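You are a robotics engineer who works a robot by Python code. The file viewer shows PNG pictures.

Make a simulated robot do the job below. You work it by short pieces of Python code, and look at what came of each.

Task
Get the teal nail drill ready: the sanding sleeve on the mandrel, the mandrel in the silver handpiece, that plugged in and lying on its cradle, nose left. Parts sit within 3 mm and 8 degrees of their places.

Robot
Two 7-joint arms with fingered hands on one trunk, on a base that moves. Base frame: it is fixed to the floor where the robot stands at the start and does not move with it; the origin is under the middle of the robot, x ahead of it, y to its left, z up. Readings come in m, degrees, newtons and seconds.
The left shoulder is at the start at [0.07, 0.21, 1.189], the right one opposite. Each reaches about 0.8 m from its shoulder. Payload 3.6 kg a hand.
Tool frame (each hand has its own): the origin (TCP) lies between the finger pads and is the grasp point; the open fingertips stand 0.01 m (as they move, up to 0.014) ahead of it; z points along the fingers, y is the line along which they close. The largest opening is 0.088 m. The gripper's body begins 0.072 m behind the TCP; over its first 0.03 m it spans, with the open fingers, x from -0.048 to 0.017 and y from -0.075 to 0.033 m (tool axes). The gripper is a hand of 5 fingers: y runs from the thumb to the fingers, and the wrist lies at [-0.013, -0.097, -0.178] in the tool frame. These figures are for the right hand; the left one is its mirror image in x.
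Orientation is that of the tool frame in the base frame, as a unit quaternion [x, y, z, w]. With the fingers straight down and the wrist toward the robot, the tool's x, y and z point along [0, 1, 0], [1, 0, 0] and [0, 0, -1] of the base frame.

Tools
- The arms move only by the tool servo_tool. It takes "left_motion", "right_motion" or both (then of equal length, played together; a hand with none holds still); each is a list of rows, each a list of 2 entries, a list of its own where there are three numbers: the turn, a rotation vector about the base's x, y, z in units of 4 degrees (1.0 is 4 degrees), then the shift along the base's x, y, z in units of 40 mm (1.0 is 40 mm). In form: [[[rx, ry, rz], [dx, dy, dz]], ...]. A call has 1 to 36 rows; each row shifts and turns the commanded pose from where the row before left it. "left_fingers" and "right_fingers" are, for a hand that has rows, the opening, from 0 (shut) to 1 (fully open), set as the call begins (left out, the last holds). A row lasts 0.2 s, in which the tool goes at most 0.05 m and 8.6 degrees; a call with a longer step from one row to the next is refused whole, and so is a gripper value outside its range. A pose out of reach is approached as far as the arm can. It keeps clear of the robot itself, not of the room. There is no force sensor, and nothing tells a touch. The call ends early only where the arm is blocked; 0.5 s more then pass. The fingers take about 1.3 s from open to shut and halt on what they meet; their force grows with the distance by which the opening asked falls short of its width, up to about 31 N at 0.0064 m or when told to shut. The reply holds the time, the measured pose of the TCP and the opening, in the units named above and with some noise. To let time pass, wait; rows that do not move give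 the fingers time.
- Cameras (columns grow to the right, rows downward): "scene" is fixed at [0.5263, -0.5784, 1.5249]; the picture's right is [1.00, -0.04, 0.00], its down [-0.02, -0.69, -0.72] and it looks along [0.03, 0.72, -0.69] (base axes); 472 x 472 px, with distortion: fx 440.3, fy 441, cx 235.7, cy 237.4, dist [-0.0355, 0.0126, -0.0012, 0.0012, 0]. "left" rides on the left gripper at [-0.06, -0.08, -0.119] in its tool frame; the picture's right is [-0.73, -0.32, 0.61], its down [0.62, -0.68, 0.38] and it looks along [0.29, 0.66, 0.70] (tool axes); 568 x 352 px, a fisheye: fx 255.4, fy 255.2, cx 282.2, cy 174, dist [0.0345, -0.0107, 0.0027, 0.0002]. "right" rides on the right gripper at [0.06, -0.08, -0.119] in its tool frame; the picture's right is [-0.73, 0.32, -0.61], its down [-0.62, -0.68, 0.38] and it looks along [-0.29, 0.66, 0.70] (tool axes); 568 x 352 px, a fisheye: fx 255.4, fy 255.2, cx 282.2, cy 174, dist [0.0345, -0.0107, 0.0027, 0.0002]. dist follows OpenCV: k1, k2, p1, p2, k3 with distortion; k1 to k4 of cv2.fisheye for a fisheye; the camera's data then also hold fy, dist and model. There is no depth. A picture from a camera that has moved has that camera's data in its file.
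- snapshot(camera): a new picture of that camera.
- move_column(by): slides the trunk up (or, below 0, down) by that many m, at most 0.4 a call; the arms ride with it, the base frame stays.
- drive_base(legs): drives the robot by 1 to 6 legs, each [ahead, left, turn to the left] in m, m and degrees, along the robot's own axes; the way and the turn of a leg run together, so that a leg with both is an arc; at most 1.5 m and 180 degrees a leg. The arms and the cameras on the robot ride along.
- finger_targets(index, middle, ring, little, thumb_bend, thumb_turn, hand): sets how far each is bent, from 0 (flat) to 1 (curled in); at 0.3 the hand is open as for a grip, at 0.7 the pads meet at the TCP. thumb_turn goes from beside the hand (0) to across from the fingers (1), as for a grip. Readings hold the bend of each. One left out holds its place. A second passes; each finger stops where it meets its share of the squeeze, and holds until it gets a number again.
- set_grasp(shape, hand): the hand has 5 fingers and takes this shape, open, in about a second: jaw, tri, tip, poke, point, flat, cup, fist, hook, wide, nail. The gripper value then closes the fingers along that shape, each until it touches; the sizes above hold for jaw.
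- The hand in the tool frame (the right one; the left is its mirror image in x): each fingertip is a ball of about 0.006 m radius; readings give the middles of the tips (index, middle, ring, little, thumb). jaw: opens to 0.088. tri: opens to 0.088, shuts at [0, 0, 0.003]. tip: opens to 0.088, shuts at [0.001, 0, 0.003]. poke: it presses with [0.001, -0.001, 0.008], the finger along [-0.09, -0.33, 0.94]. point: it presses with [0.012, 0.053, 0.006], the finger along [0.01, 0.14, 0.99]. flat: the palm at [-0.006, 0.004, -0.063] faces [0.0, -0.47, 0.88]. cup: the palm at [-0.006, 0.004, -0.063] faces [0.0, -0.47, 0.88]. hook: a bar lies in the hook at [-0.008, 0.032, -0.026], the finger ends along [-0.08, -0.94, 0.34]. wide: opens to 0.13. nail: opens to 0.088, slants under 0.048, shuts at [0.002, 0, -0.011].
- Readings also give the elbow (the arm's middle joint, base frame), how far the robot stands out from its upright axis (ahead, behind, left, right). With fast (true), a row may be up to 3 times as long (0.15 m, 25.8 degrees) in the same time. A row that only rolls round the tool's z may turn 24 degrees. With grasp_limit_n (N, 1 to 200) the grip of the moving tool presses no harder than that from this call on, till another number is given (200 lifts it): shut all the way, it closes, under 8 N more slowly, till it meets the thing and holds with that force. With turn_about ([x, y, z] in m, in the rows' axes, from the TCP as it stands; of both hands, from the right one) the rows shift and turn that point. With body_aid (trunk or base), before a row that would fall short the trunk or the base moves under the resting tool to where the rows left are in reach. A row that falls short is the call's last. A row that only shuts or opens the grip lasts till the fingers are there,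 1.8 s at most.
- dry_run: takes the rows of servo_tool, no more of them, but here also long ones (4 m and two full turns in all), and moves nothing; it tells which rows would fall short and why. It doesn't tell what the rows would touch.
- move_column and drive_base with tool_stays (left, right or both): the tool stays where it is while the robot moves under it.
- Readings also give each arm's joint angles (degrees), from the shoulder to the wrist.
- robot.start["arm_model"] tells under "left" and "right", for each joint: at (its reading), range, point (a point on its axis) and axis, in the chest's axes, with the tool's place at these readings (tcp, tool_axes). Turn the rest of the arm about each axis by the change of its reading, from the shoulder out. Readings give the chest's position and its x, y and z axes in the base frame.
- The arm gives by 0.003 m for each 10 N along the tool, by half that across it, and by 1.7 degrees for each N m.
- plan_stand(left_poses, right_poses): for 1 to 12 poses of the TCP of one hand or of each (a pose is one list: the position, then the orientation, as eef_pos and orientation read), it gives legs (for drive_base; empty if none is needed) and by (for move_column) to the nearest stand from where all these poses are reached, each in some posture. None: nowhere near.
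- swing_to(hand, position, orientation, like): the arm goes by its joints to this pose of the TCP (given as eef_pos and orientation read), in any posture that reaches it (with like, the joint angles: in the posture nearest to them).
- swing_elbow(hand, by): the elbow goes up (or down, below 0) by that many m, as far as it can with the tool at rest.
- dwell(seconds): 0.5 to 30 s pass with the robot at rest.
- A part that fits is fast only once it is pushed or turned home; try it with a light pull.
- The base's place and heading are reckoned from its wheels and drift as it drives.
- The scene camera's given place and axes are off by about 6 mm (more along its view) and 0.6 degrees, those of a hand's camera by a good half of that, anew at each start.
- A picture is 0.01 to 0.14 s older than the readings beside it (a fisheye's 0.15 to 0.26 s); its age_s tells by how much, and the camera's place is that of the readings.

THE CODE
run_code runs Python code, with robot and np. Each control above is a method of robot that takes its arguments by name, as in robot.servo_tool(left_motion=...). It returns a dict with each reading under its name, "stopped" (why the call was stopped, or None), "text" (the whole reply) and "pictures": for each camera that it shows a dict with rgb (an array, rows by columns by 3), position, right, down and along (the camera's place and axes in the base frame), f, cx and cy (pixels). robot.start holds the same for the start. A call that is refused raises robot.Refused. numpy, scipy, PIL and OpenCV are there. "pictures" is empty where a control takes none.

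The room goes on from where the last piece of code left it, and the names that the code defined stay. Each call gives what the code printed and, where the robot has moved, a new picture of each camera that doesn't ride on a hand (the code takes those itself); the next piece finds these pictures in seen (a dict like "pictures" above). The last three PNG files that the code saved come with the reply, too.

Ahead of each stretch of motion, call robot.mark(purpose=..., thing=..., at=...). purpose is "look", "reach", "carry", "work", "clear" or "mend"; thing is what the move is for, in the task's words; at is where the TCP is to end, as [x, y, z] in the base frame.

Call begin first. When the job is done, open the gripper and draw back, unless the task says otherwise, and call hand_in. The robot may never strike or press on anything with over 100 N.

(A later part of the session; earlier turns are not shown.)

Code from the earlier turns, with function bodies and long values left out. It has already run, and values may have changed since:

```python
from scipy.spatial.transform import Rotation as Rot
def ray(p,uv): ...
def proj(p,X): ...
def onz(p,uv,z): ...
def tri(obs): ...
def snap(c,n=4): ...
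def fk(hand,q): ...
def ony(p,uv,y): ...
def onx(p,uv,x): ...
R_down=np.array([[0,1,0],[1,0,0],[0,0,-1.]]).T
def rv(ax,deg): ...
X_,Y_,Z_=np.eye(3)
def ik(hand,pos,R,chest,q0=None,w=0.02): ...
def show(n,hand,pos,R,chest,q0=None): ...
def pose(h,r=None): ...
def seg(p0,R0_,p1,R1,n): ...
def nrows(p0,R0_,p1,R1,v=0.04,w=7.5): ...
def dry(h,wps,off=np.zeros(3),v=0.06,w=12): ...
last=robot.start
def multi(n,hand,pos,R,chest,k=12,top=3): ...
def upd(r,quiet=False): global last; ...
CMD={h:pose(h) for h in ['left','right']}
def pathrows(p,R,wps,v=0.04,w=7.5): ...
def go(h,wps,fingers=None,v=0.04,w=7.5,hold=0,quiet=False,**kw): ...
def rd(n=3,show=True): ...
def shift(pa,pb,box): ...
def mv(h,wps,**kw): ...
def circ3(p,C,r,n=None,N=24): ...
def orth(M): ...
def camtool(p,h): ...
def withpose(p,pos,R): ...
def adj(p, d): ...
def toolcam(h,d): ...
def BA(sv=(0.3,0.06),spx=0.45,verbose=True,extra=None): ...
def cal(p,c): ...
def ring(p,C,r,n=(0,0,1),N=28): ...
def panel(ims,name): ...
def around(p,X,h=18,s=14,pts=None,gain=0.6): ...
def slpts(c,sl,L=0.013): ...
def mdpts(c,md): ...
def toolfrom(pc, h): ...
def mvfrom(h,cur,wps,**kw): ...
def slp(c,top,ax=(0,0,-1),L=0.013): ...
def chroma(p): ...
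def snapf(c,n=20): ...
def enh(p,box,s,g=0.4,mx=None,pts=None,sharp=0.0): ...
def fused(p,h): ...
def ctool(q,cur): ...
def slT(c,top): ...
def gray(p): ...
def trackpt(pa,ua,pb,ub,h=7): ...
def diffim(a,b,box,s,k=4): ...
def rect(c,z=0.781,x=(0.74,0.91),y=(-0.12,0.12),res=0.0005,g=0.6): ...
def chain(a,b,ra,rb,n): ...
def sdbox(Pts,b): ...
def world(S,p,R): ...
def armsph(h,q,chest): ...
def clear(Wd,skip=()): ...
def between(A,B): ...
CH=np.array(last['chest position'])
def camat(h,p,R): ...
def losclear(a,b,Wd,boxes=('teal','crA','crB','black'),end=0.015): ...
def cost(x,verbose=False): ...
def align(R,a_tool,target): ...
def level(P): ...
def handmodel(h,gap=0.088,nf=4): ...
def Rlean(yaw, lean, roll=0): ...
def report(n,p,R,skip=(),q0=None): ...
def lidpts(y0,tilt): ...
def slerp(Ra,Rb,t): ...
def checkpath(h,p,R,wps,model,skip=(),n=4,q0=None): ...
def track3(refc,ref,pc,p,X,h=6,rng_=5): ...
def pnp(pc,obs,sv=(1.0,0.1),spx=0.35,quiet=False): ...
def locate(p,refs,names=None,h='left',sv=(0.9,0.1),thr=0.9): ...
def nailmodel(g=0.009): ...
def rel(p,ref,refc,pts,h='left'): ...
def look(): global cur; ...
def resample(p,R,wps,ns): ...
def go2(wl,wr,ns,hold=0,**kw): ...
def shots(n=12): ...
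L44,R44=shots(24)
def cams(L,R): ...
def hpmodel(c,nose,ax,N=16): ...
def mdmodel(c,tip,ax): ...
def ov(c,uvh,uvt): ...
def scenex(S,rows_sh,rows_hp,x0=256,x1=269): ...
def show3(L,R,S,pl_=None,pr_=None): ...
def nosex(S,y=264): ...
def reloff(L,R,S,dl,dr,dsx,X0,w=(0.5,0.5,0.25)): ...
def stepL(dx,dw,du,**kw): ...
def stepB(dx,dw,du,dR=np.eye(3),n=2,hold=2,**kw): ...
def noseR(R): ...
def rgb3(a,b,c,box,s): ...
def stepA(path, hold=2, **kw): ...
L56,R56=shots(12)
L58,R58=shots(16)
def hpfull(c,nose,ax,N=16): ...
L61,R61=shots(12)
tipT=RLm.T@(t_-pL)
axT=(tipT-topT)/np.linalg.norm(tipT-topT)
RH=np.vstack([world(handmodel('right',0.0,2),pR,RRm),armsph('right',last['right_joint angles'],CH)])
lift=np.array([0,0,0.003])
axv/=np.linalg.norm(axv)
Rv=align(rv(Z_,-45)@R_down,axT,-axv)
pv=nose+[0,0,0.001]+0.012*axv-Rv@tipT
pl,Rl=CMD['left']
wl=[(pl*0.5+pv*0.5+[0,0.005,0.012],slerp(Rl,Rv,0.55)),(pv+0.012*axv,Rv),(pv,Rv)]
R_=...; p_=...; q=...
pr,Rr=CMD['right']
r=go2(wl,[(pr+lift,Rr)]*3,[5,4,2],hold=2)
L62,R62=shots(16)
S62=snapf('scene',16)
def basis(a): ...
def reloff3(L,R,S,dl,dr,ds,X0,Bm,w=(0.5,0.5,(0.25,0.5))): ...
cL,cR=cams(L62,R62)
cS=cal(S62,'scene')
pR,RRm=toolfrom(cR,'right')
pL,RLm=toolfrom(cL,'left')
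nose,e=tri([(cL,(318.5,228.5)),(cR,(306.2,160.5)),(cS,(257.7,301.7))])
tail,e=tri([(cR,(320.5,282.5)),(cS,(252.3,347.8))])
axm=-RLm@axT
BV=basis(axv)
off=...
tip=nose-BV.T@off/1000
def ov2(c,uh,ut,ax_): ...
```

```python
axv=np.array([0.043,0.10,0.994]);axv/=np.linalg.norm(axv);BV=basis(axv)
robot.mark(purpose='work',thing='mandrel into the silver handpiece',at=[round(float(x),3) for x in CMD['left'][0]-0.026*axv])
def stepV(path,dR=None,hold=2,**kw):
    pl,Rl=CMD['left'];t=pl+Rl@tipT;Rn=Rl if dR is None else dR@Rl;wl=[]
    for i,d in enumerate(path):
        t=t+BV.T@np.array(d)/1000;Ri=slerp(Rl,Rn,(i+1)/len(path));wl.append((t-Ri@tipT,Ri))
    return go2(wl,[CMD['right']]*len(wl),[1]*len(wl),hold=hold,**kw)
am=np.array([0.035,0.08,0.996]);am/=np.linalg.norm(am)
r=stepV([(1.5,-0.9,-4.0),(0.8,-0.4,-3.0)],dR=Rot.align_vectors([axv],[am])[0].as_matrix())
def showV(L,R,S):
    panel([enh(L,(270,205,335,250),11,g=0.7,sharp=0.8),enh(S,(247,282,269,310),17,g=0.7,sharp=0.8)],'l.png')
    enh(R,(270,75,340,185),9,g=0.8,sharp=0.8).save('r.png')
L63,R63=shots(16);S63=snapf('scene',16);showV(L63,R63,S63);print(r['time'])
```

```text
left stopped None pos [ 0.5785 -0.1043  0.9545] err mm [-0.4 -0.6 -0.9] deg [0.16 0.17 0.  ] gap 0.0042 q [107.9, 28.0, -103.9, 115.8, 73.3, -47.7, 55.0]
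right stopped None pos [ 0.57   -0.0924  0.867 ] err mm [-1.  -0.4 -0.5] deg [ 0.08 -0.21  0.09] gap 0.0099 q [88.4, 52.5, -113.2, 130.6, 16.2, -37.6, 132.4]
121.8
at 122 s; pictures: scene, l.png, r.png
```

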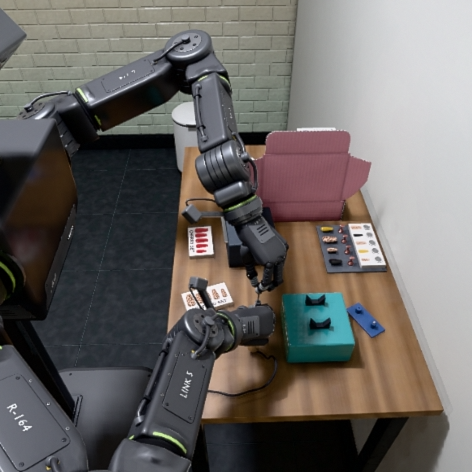

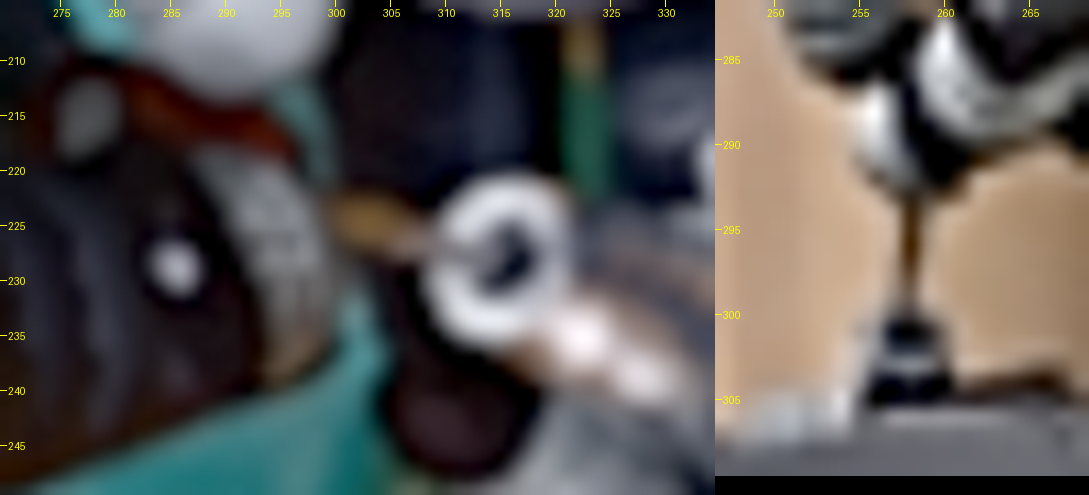

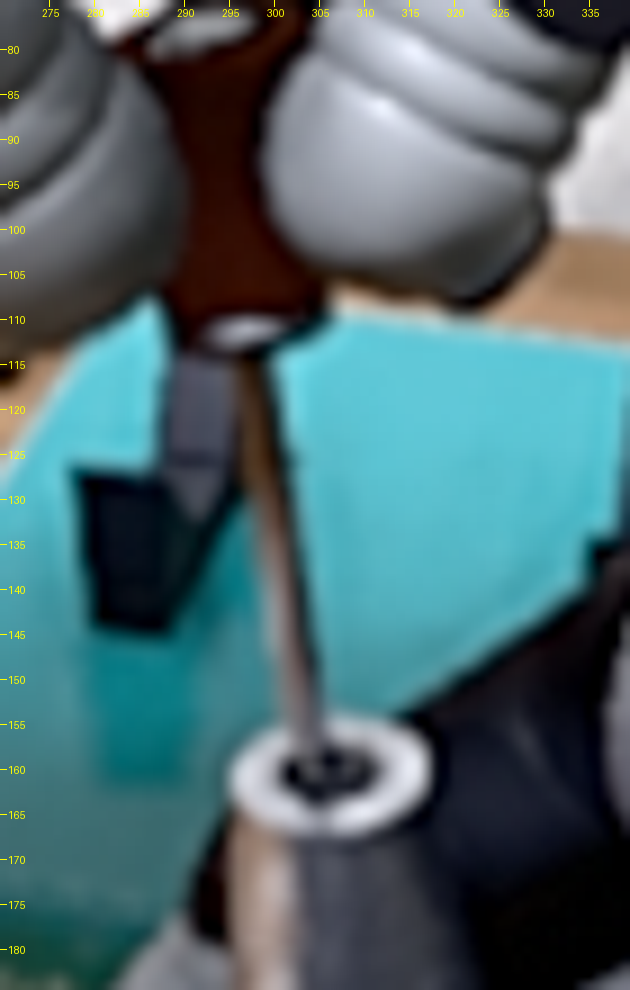

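```python
off=reloff3(L63,R63,S63,np.array((315,228.1))-(314.0,227.9),np.array((306.2,160.4))-(303.8,157.4),np.array((257.7,301.7))-(257.85,300.4),nose,BV,w=(0.6,0.5,(0.25,1.0)))
o=np.clip(off[:2],-1.2,1.2)
r=stepV([(o[0],o[1],-1.0),(0,0,-2.0),(0,0,-2.0),(0,0,-1.5)])
L64,R64=shots(12);S64=snapf('scene',12);showV(L64,R64,S64);print(r['time'])
```

```text
target-tip mm [ 0.2  -0.73 -1.91] sd [0.4  0.25 0.45] res [ 0.7 -1.1 -0.8  0.1  0.9 -0.2]
left stopped None pos [ 0.579  -0.1057  0.9484] err mm [ 0.2 -0.6 -0.6] deg [0.16 0.17 0.  ] gap 0.0042 q [107.1, 27.6, -104.2, 115.7, 72.0, -47.5, 55.7]
right stopped None pos [ 0.57   -0.0923  0.8668] err mm [-1.  -0.3 -0.7] deg [ 0.08 -0.21  0.09] gap 0.0092 q [88.4, 52.5, -113.1, 130.6, 16.2, -37.5, 132.5]
123.6
at 124 s; pictures: scene, l.png, r.png
```

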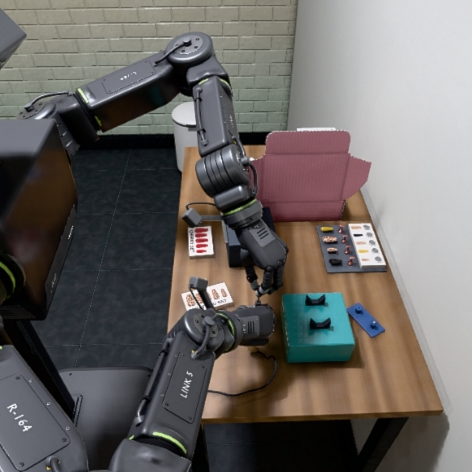

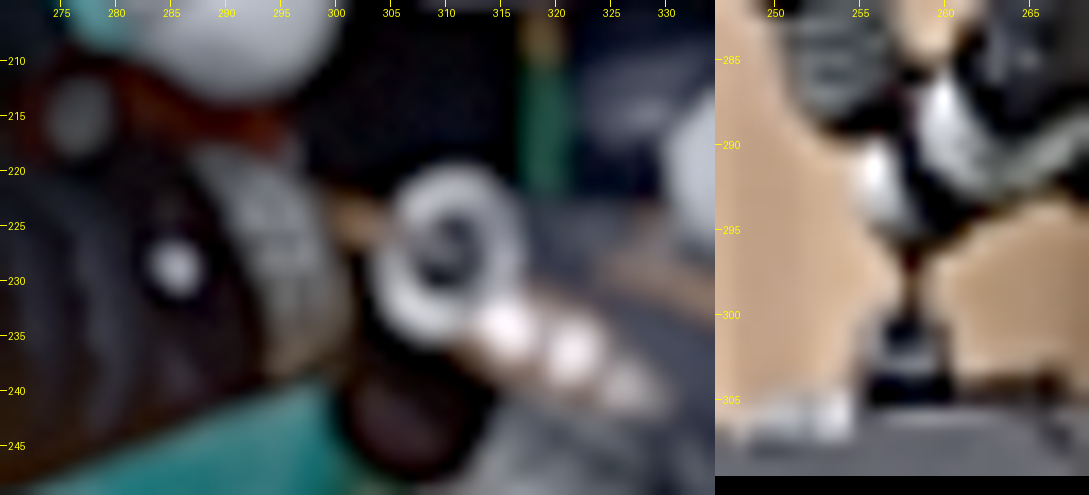

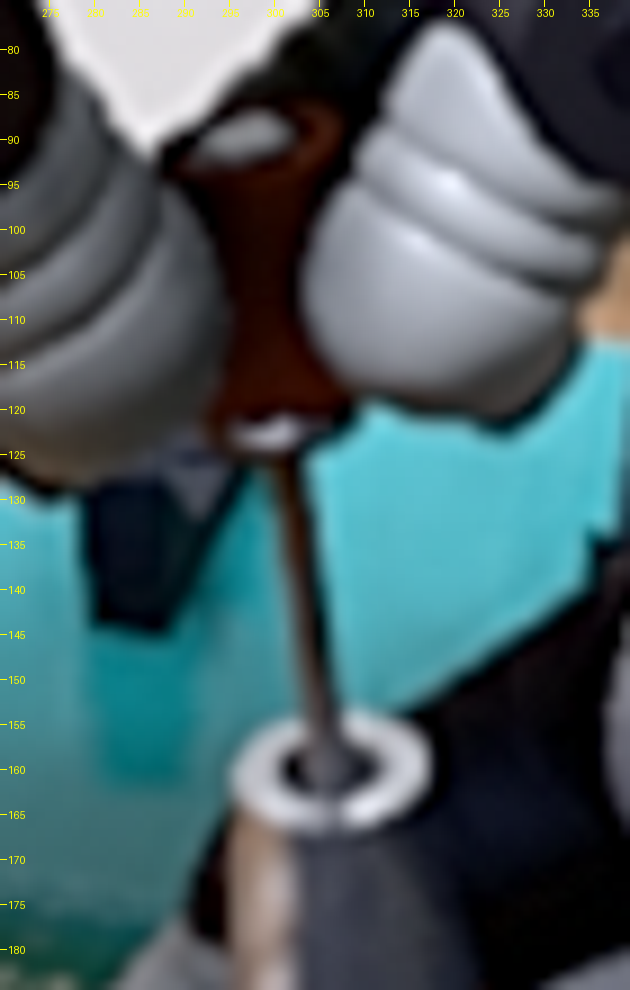

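```python
r=stepV([(0,0,-2.0),(0,0,-2.0)])
L65,R65=shots(12);S65=snapf('scene',12);print(r['time'],r['left_fingertips'])
panel([enh(L64,(265,200,325,245),9,g=0.55,sharp=0.8),enh(L65,(265,200,325,245),9,g=0.55,sharp=0.8)],'l.png')
panel([enh(R64,(275,80,335,175),9,g=0.7,sharp=0.8),enh(R65,(275,80,335,175),9,g=0.7,sharp=0.8)],'r.png')
```

```text
left stopped None pos [ 0.5773 -0.106   0.945 ] err mm [-1.3 -0.5 -0. ] deg [0.16 0.17 0.  ] gap 0.0042 q [106.7, 27.5, -104.3, 115.9, 71.1, -47.4, 56.3]
right stopped None pos [ 0.5699 -0.0925  0.8668] err mm [-1.1 -0.5 -0.7] deg [ 0.15 -0.14  0.12] gap 0.0089 q [88.4, 52.5, -113.2, 130.6, 16.2, -37.5, 132.5]
125.1 [[-0.0078, 0.0065, 0.0032], [0.0068, 0.0082, 0.0023], [0.0204, -0.0058, -0.0488], [0.0295, -0.0066, -0.0539], [0.0002, -0.0076, 0.0018]]
at 125 s; pictures: scene, l.png, r.png
```

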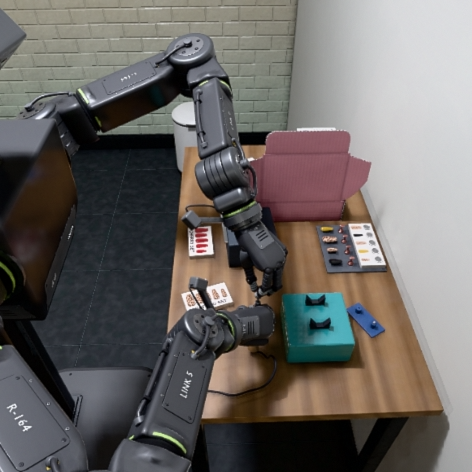

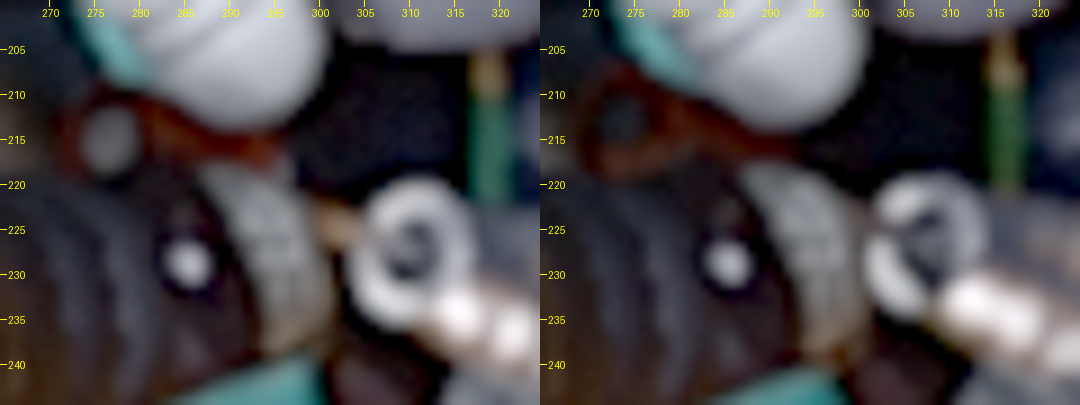

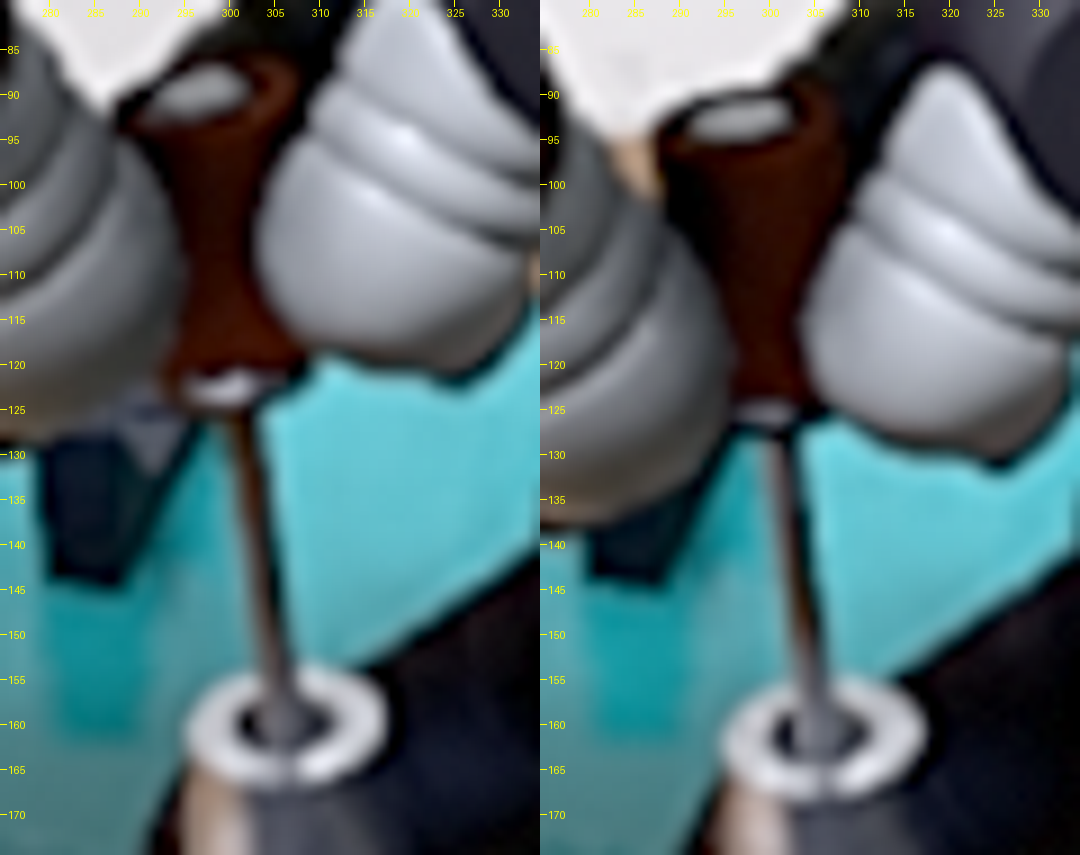

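```python
L65,R65=shots(24);S65=snapf('scene',24)
cL,cR=cams(L65,R65);cS=cal(S65,'scene');pR,RRm=toolfrom(cR,'right');pL,RLm=toolfrom(cL,'left')
nose,e=tri([(cL,(307.3,227)),(cR,(306,161.3)),(cS,(257.7,301.9))]);print('nose',nose,e,RRm.T@(nose-pR))
# drum top relative to the hole
d=reloff3(L65,R65,S65,np.array((273.7,213.2))-proj(cL,nose+0.034*axv)-(np.array((307.3,227))-proj(cL,nose)),np.array((296.7,92.8))-proj(cR,nose+0.034*axv)-(np.array((306,161.3))-proj(cR,nose)),(0,0),nose+0.034*axv,BV,w=(0.5,0.5,(99,99)))
top=nose+0.034*axv+BV.T@d/1000;print('top in left tool',RLm.T@(top-pL))
def hpT(c,uh): return np.vstack([hpfull(c,nose,axv),proj(c,[nose+s*axv for s in np.linspace(0,0.034,8)])])+(np.array(uh)-proj(c,nose))
enh(R65,(260,75,360,305),5,g=0.6,sharp=0.8,pts=hpT(cR,(306,161.3))).save('r.png')
enh(L65,(260,190,400,290),8,g=0.5,sharp=0.8,pts=hpT(cL,(307.3,227))).save('l.png')
enh(S65,(232,272,282,362),11,g=0.6,sharp=0.8,pts=hpT(cS,(257.7,301.9))).save('s.png')
```

```text
nose [ 0.5784 -0.1096  0.9148] [[0.7, -0.9], [-2.2, -0.8], [0.2, 0.3]] [ 0.022   0.0087 -0.0462]
target-tip mm [ 0.48 -0.21  0.97] sd [0.54 0.21 0.35] res [ 0.1  0.1  0.1 -0.1  0.  -0. ]
top in left tool [ 0.0011  0.0035 -0.0049]
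at 125 s; pictures: r.png, l.png, s.png
```

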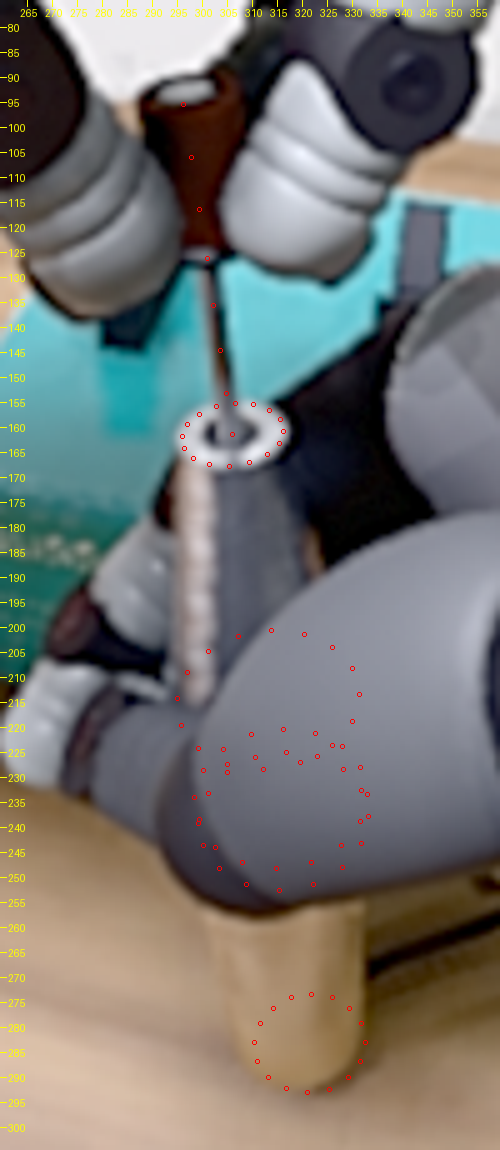

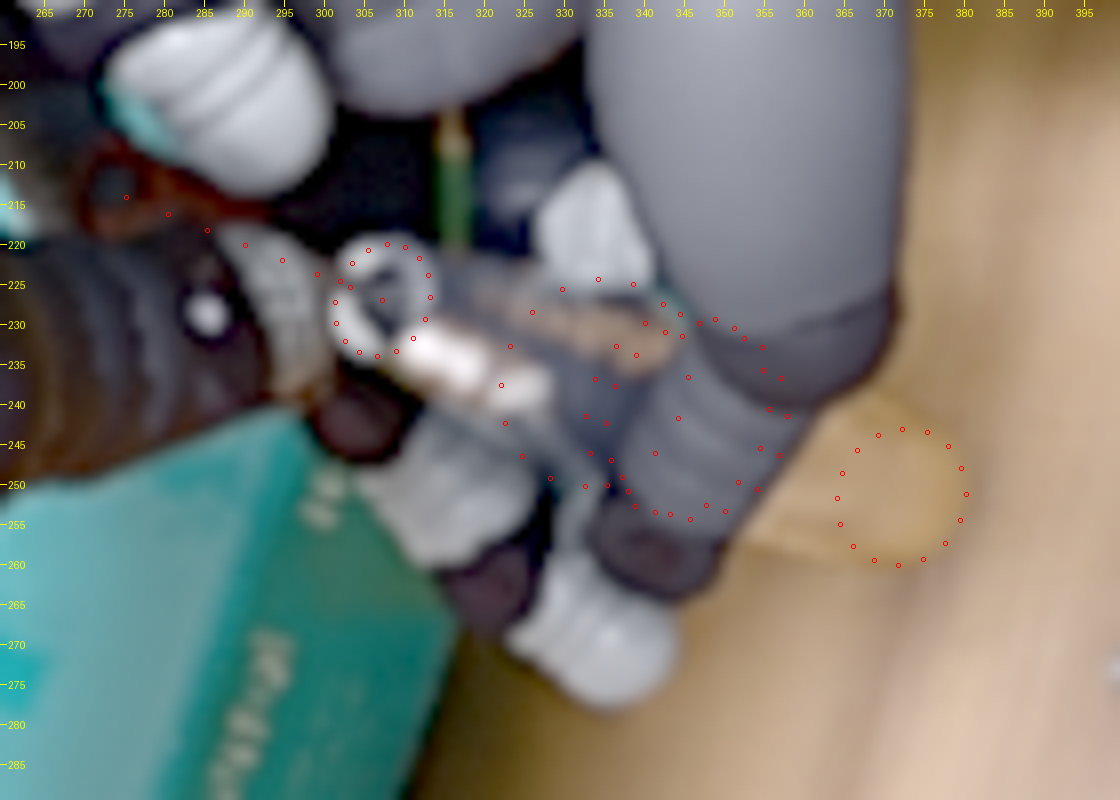

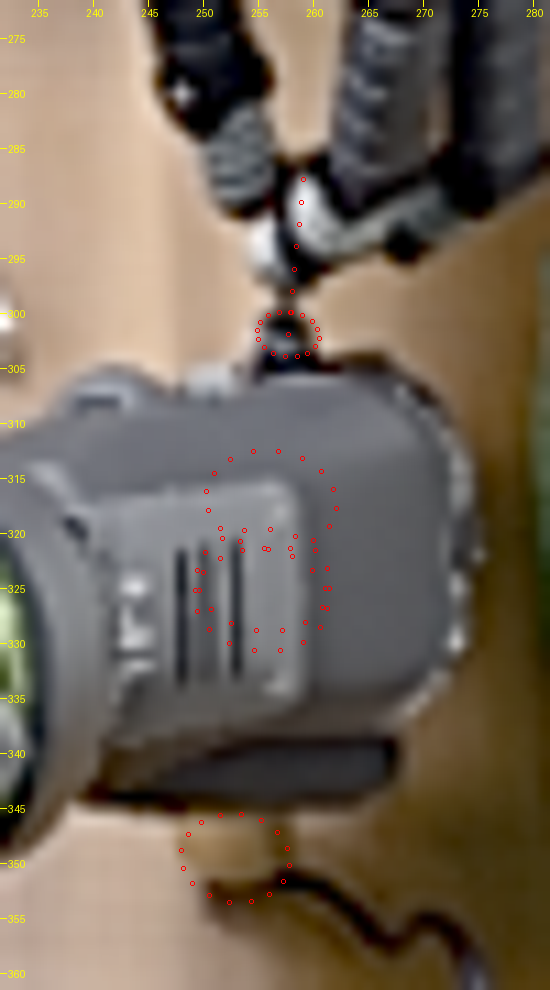

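```python
cL62,cR62=cams(L62,R62)
def fun(c,uh,depths):
    P=[ring(c,nose,0.0026,axv,16)]+[ring(c,nose-d*axv,0.0013,axv,10) for d in depths]
    return np.vstack(P)+(np.array(uh)-proj(c,nose))
panel([enh(R62,(293,150,320,172),20,g=0.7,sharp=1.2),enh(R62,(293,150,320,172),20,g=0.7,sharp=1.2,pts=fun(cR62,(306.2,160.5),[0.0015,0.0035]))],'r.png')
panel([enh(R58,(305,178,332,200),16,g=1.2,sharp=1.2),enh(R61,(292,151,319,173),16,g=0.9,sharp=1.2),enh(R65,(293,150,320,172),16,g=0.7,sharp=1.2)],'l.png')
panel([enh(L44,(313,227,334,247),20,g=0.9,sharp=1.2),enh(L56,(310,209,331,229),20,g=0.8,sharp=1.2),enh(L62,(308,219,329,239),20,g=0.6,sharp=1.2)],'s.png')
```

```text
at 125 s; pictures: r.png, l.png, s.png
```

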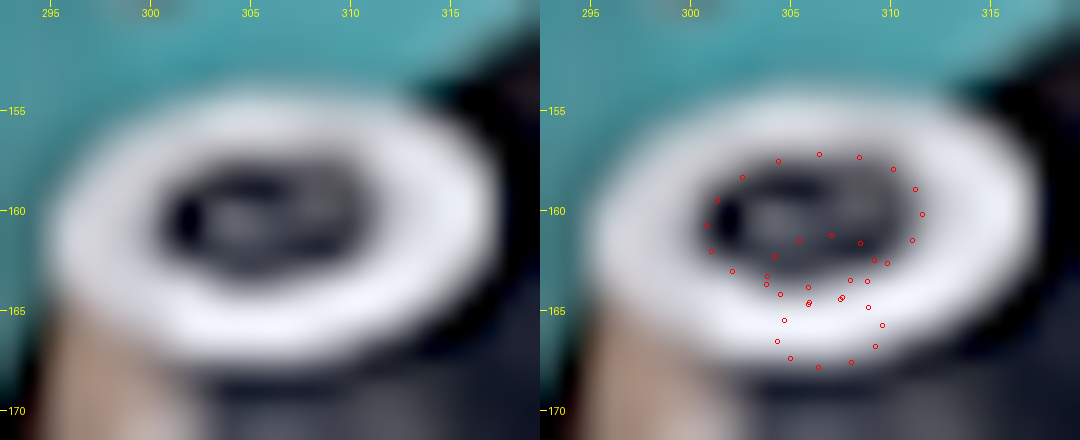

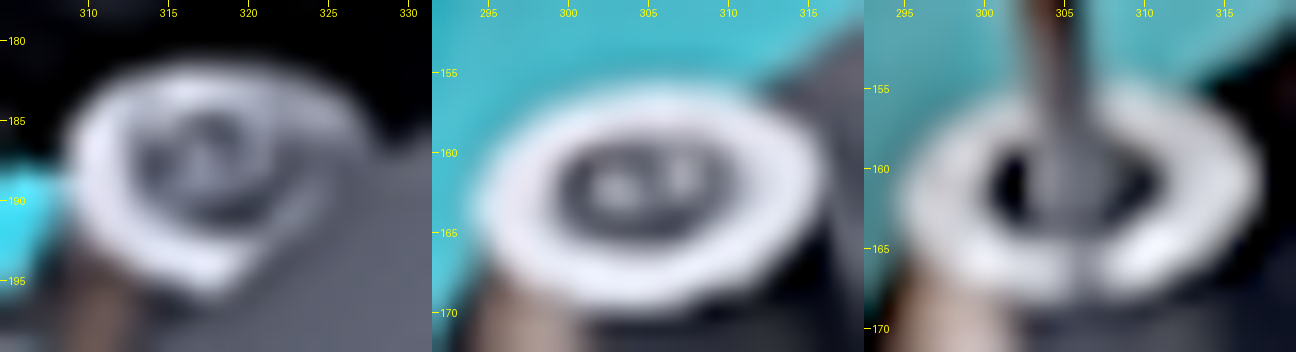

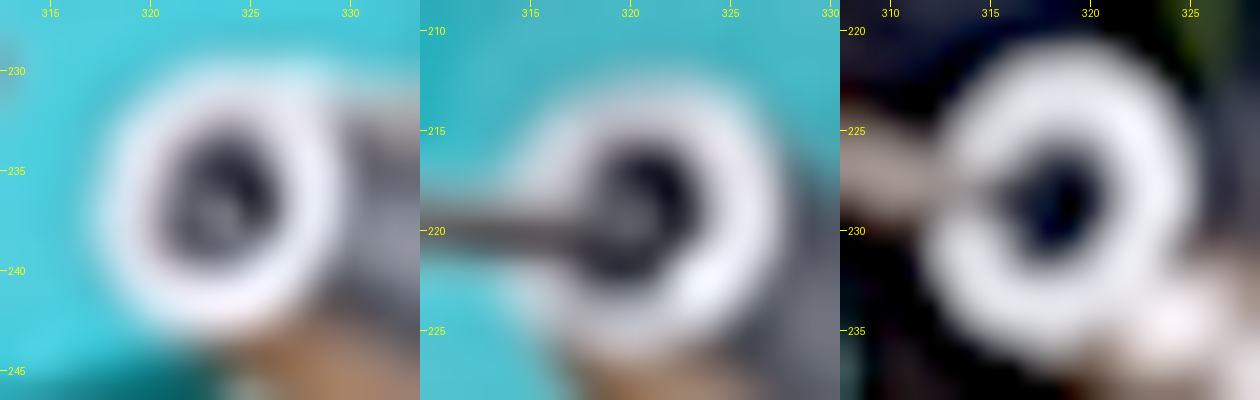

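```python
r=stepV([(0,0,1.25),(0,0,1.25)])
L66,R66=shots(12);S66=snapf('scene',12);print(r['time'],r['left_fingertips'])
panel([enh(L65,(265,200,325,245),9,g=0.55,sharp=0.8),enh(L66,(265,200,325,245),9,g=0.55,sharp=0.8)],'l.png')
panel([enh(R65,(275,80,335,175),9,g=0.7,sharp=0.8),enh(R66,(275,80,335,175),9,g=0.7,sharp=0.8)],'r.png')
```

```text
left stopped None pos [ 0.5782 -0.1051  0.9461] err mm [-0.5  0.2 -1.4] deg [0.16 0.17 0.  ] gap 0.0042 q [106.8, 27.6, -104.2, 115.7, 71.5, -47.5, 55.9]
right stopped None pos [ 0.5701 -0.0924  0.8671] err mm [-0.9 -0.4 -0.4] deg [ 0.15 -0.14  0.12] gap 0.009 q [88.5, 52.4, -113.2, 130.6, 16.3, -37.6, 132.4]
126.0 [[-0.0078, 0.0065, 0.0032], [0.007, 0.0077, 0.0035], [0.0204, -0.0058, -0.0488], [0.0295, -0.0066, -0.0539], [0.0002, -0.0076, 0.0018]]
at 126 s; pictures: scene, l.png, r.png
```

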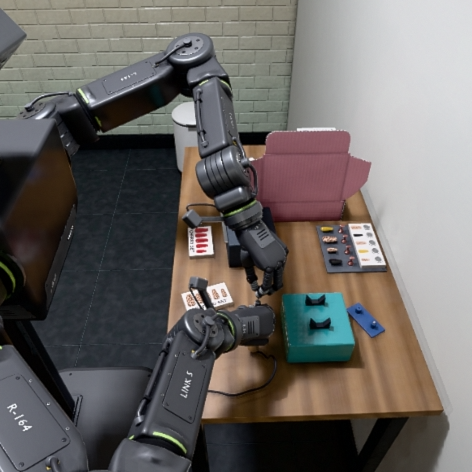

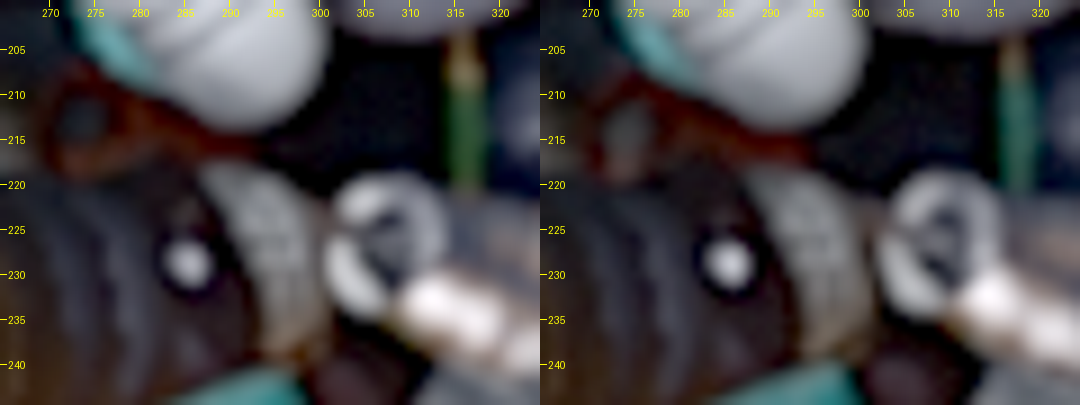

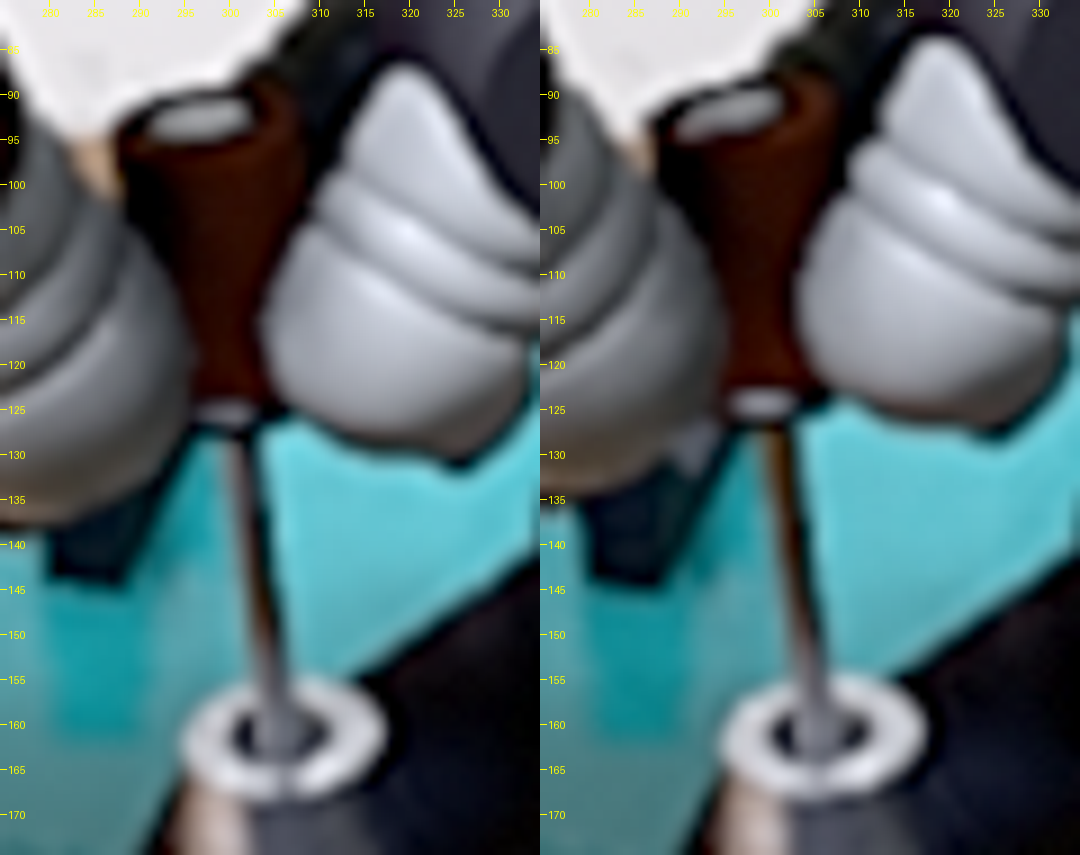

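```python
r=stepV([(0,0,1.1),(0,0,1.1)])
L67,R67=shots(12);S67=snapf('scene',12);print(r['time'],r['left_fingertips'])
panel([enh(L66,(265,200,325,245),9,g=0.55,sharp=0.8),enh(L67,(265,200,325,245),9,g=0.55,sharp=0.8)],'l.png')
panel([enh(R66,(275,80,335,175),9,g=0.7,sharp=0.8),enh(R67,(275,80,335,175),9,g=0.7,sharp=0.8)],'r.png')
```

```text
left stopped None pos [ 0.5787 -0.1052  0.9489] err mm [-0.1 -0.1 -0.8] deg [0.16 0.17 0.  ] gap 0.0042 q [107.1, 27.7, -104.0, 115.7, 72.1, -47.7, 55.6]
right stopped None pos [ 0.57   -0.0925  0.8668] err mm [-1.  -0.5 -0.7] deg [ 0.15 -0.14  0.12] gap 0.009 q [88.4, 52.5, -113.2, 130.6, 16.2, -37.5, 132.4]
127.3 [[-0.0078, 0.0065, 0.0032], [0.007, 0.0077, 0.0035], [0.0204, -0.0058, -0.0488], [0.0295, -0.0066, -0.0539], [0.0002, -0.0076, 0.0018]]
at 127 s; pictures: scene, l.png, r.png
```

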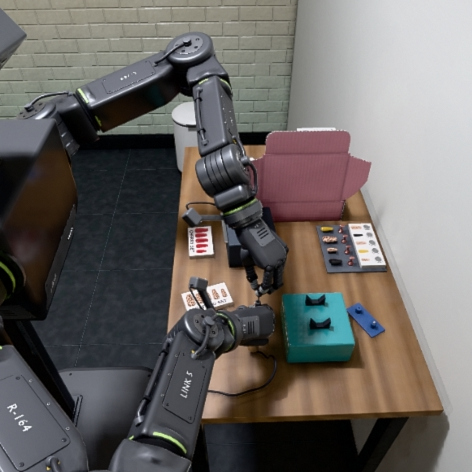

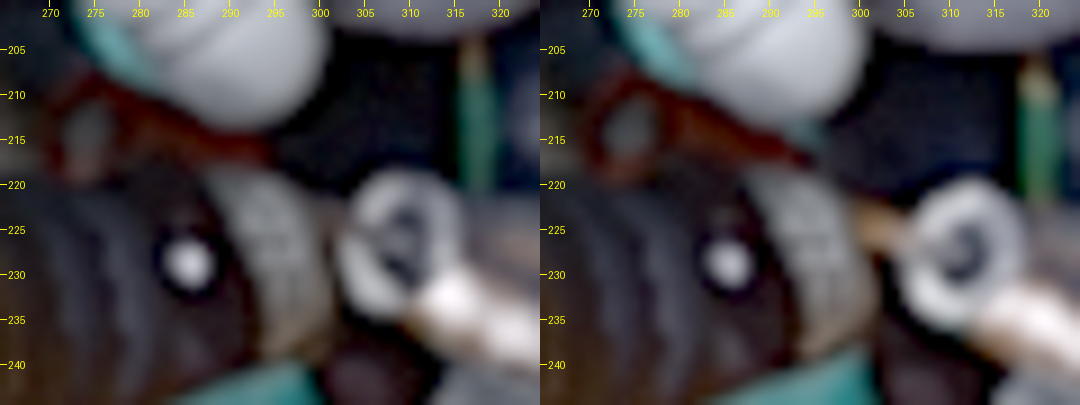

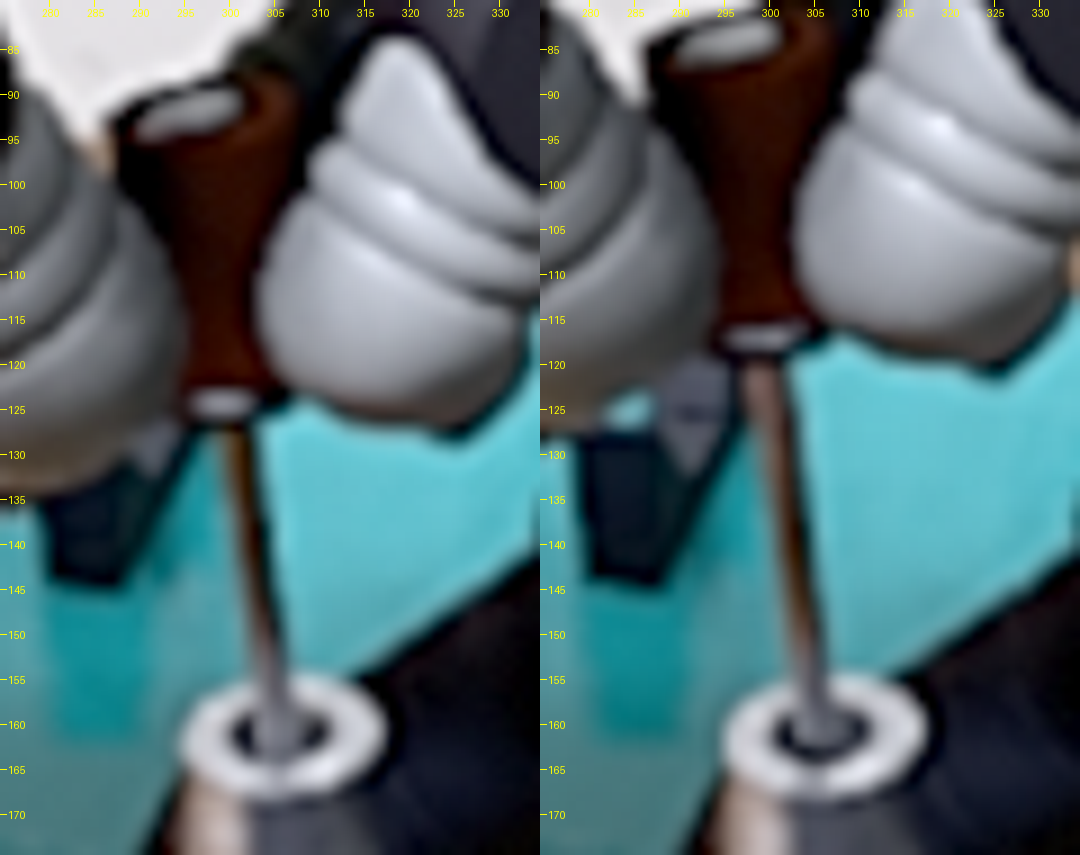

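```python
def stepLo(path,hold=2,**kw):
    p,R=CMD['left'];wl=[]
    for d in path:
        p=p+BV.T@np.array(d)/1000;wl.append((p,R))
    rows,p,R=resample(*CMD['left'],wl,[1]*len(wl));rows+=[[[0,0,0],[0,0,0]]]*hold
    r=robot.servo_tool(left_motion=rows,**kw);upd(r,True);CMD['left']=(p,R);pm,Rm=pose('left')
    print(r['time'],r['stopped'],'L',pm,'err',np.round((pm-p)*1000,1),'gap',r['left_finger_gap'],r['left_fingertips'][0],r['left_fingertips'][1],r['left_fingertips'][4],'| R err',np.round((pose('right')[0]-CMD['right'][0])*1000,1),r['right_finger_gap'])
    return r
r=stepLo([(0,0,-2.0),(0,0,-2.0),(0,0,-2.5)],grasp_limit_n=4)
L68,R68=shots(12)
panel([enh(L65,(265,200,325,245),9,g=0.55,sharp=0.8),enh(L68,(265,200,325,245),9,g=0.55,sharp=0.8)],'l.png')
panel([enh(R65,(275,80,335,175),9,g=0.7,sharp=0.8),enh(R68,(275,80,335,175),9,g=0.7,sharp=0.8)],'r.png')
```

```text
128.7 None L [ 0.5777 -0.105   0.9435] err [-0.9  0.7  0.3] gap 0.0038 [-0.007, 0.0057, 0.003] [0.0071, 0.0072, 0.0023] [0.0002, -0.0076, 0.0018] | R err [-1.1 -0.3 -1. ] 0.009
at 129 s; pictures: scene, l.png, r.png
```

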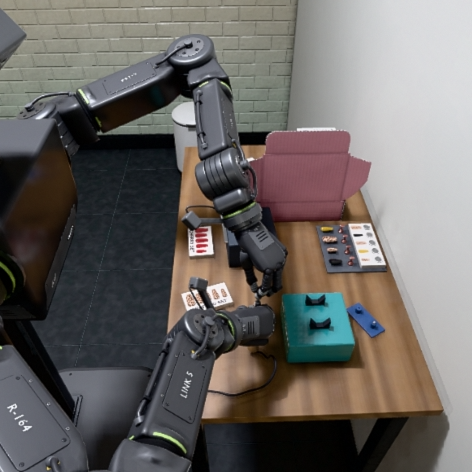

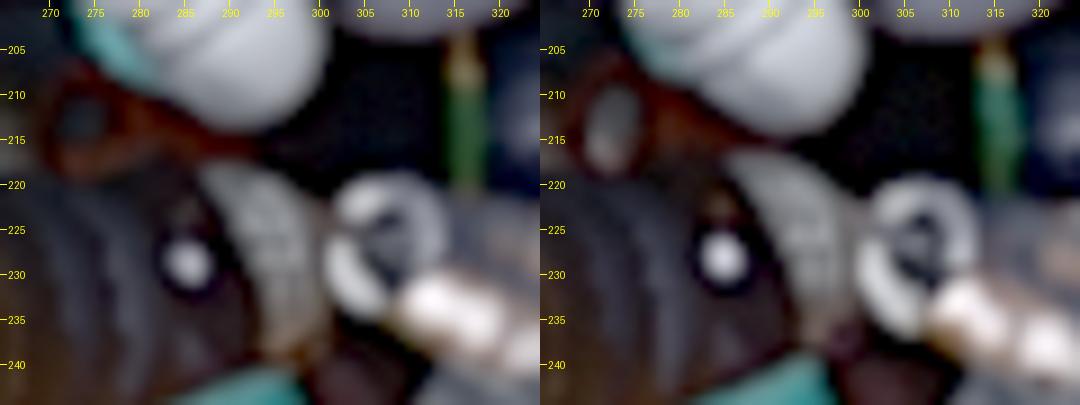

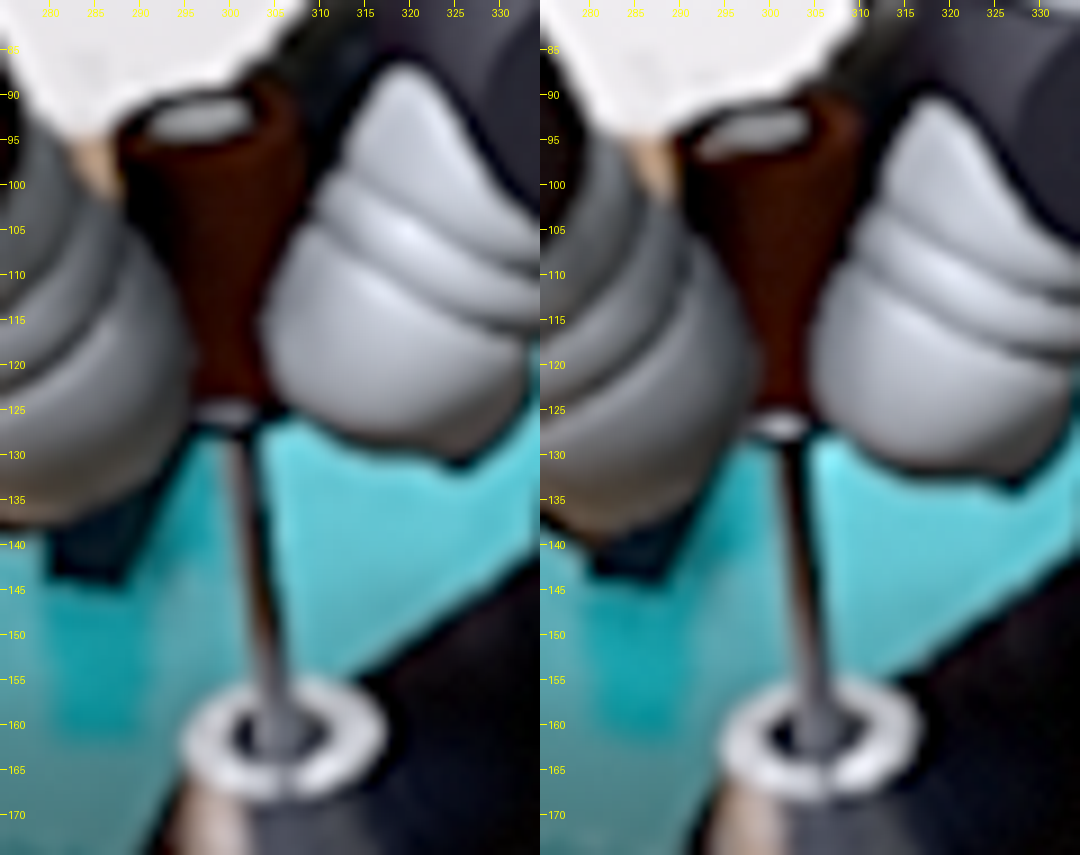

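```python
r=stepLo([(0,0,-2.0)])
L69,R69=shots(12)
panel([enh(L68,(265,200,325,245),9,g=0.55,sharp=0.8),enh(L69,(265,200,325,245),9,g=0.55,sharp=0.8)],'l.png')
panel([enh(R68,(275,80,335,175),9,g=0.7,sharp=0.8),enh(R69,(275,80,335,175),9,g=0.7,sharp=0.8)],'r.png')
```

```text
129.9 None L [ 0.5776 -0.106   0.9415] err [-0.9 -0.1  0.2] gap 0.0029 [-0.0075, 0.0062, 0.004] [0.0075, 0.0083, 0.0025] [0.0, -0.0077, 0.0017] | R err [-1.1 -0.4 -0.8] 0.009
at 130 s; pictures: scene, l.png, r.png
```

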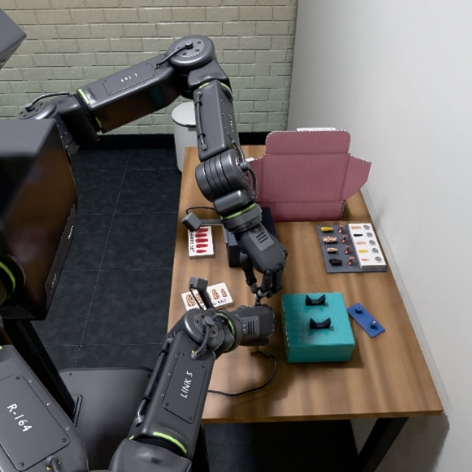

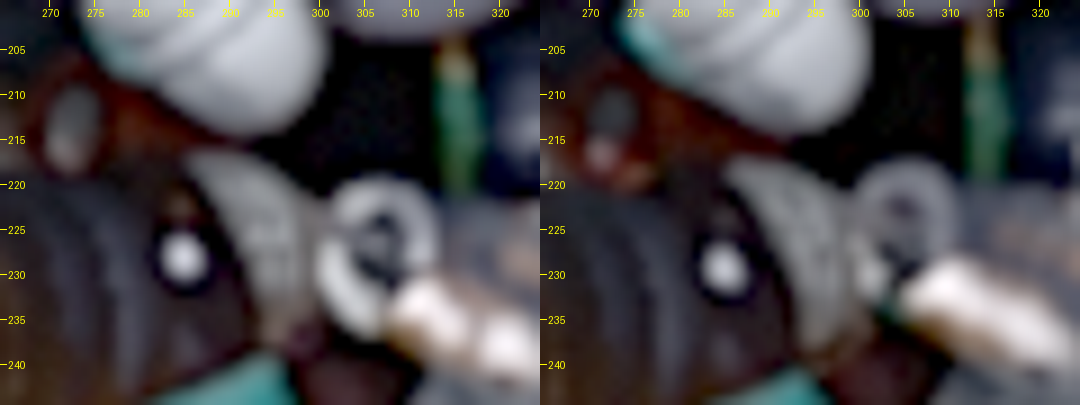

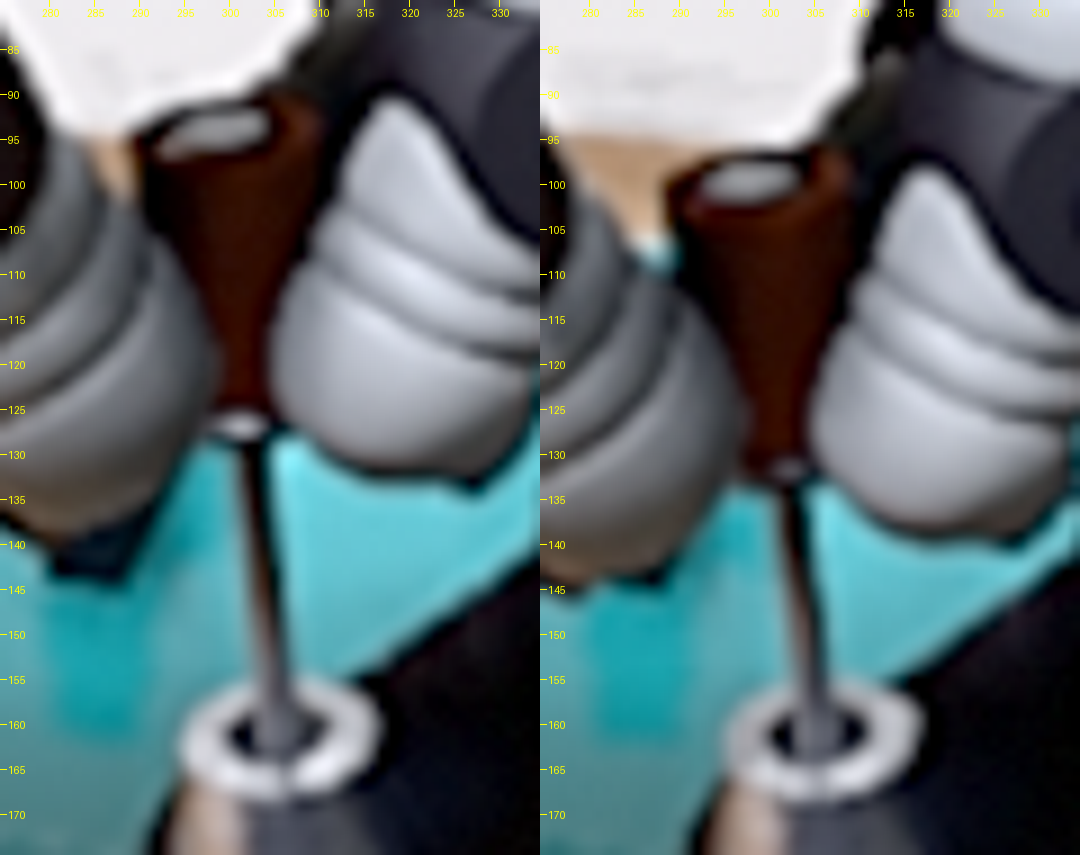

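```python
r=stepLo([(0,0,-2.0),(0,0,-2.0)])
L70,R70=shots(12)
panel([enh(L69,(260,200,320,245),9,g=0.55,sharp=0.8),enh(L70,(260,200,320,245),9,g=0.55,sharp=0.8)],'l.png')
panel([enh(R69,(275,85,335,180),9,g=0.7,sharp=0.8),enh(R70,(275,85,335,180),9,g=0.7,sharp=0.8)],'r.png')
```

```text
131.4 None L [ 0.5784 -0.1057  0.9366] err [ 0.1  0.6 -0.7] gap 0.0034 [-0.008, 0.0055, 0.0031] [0.0084, 0.0071, 0.0028] [-0.0002, -0.0074, 0.0017] | R err [-1.  -0.5 -0.6] 0.009
at 131 s; pictures: scene, l.png, r.png
```

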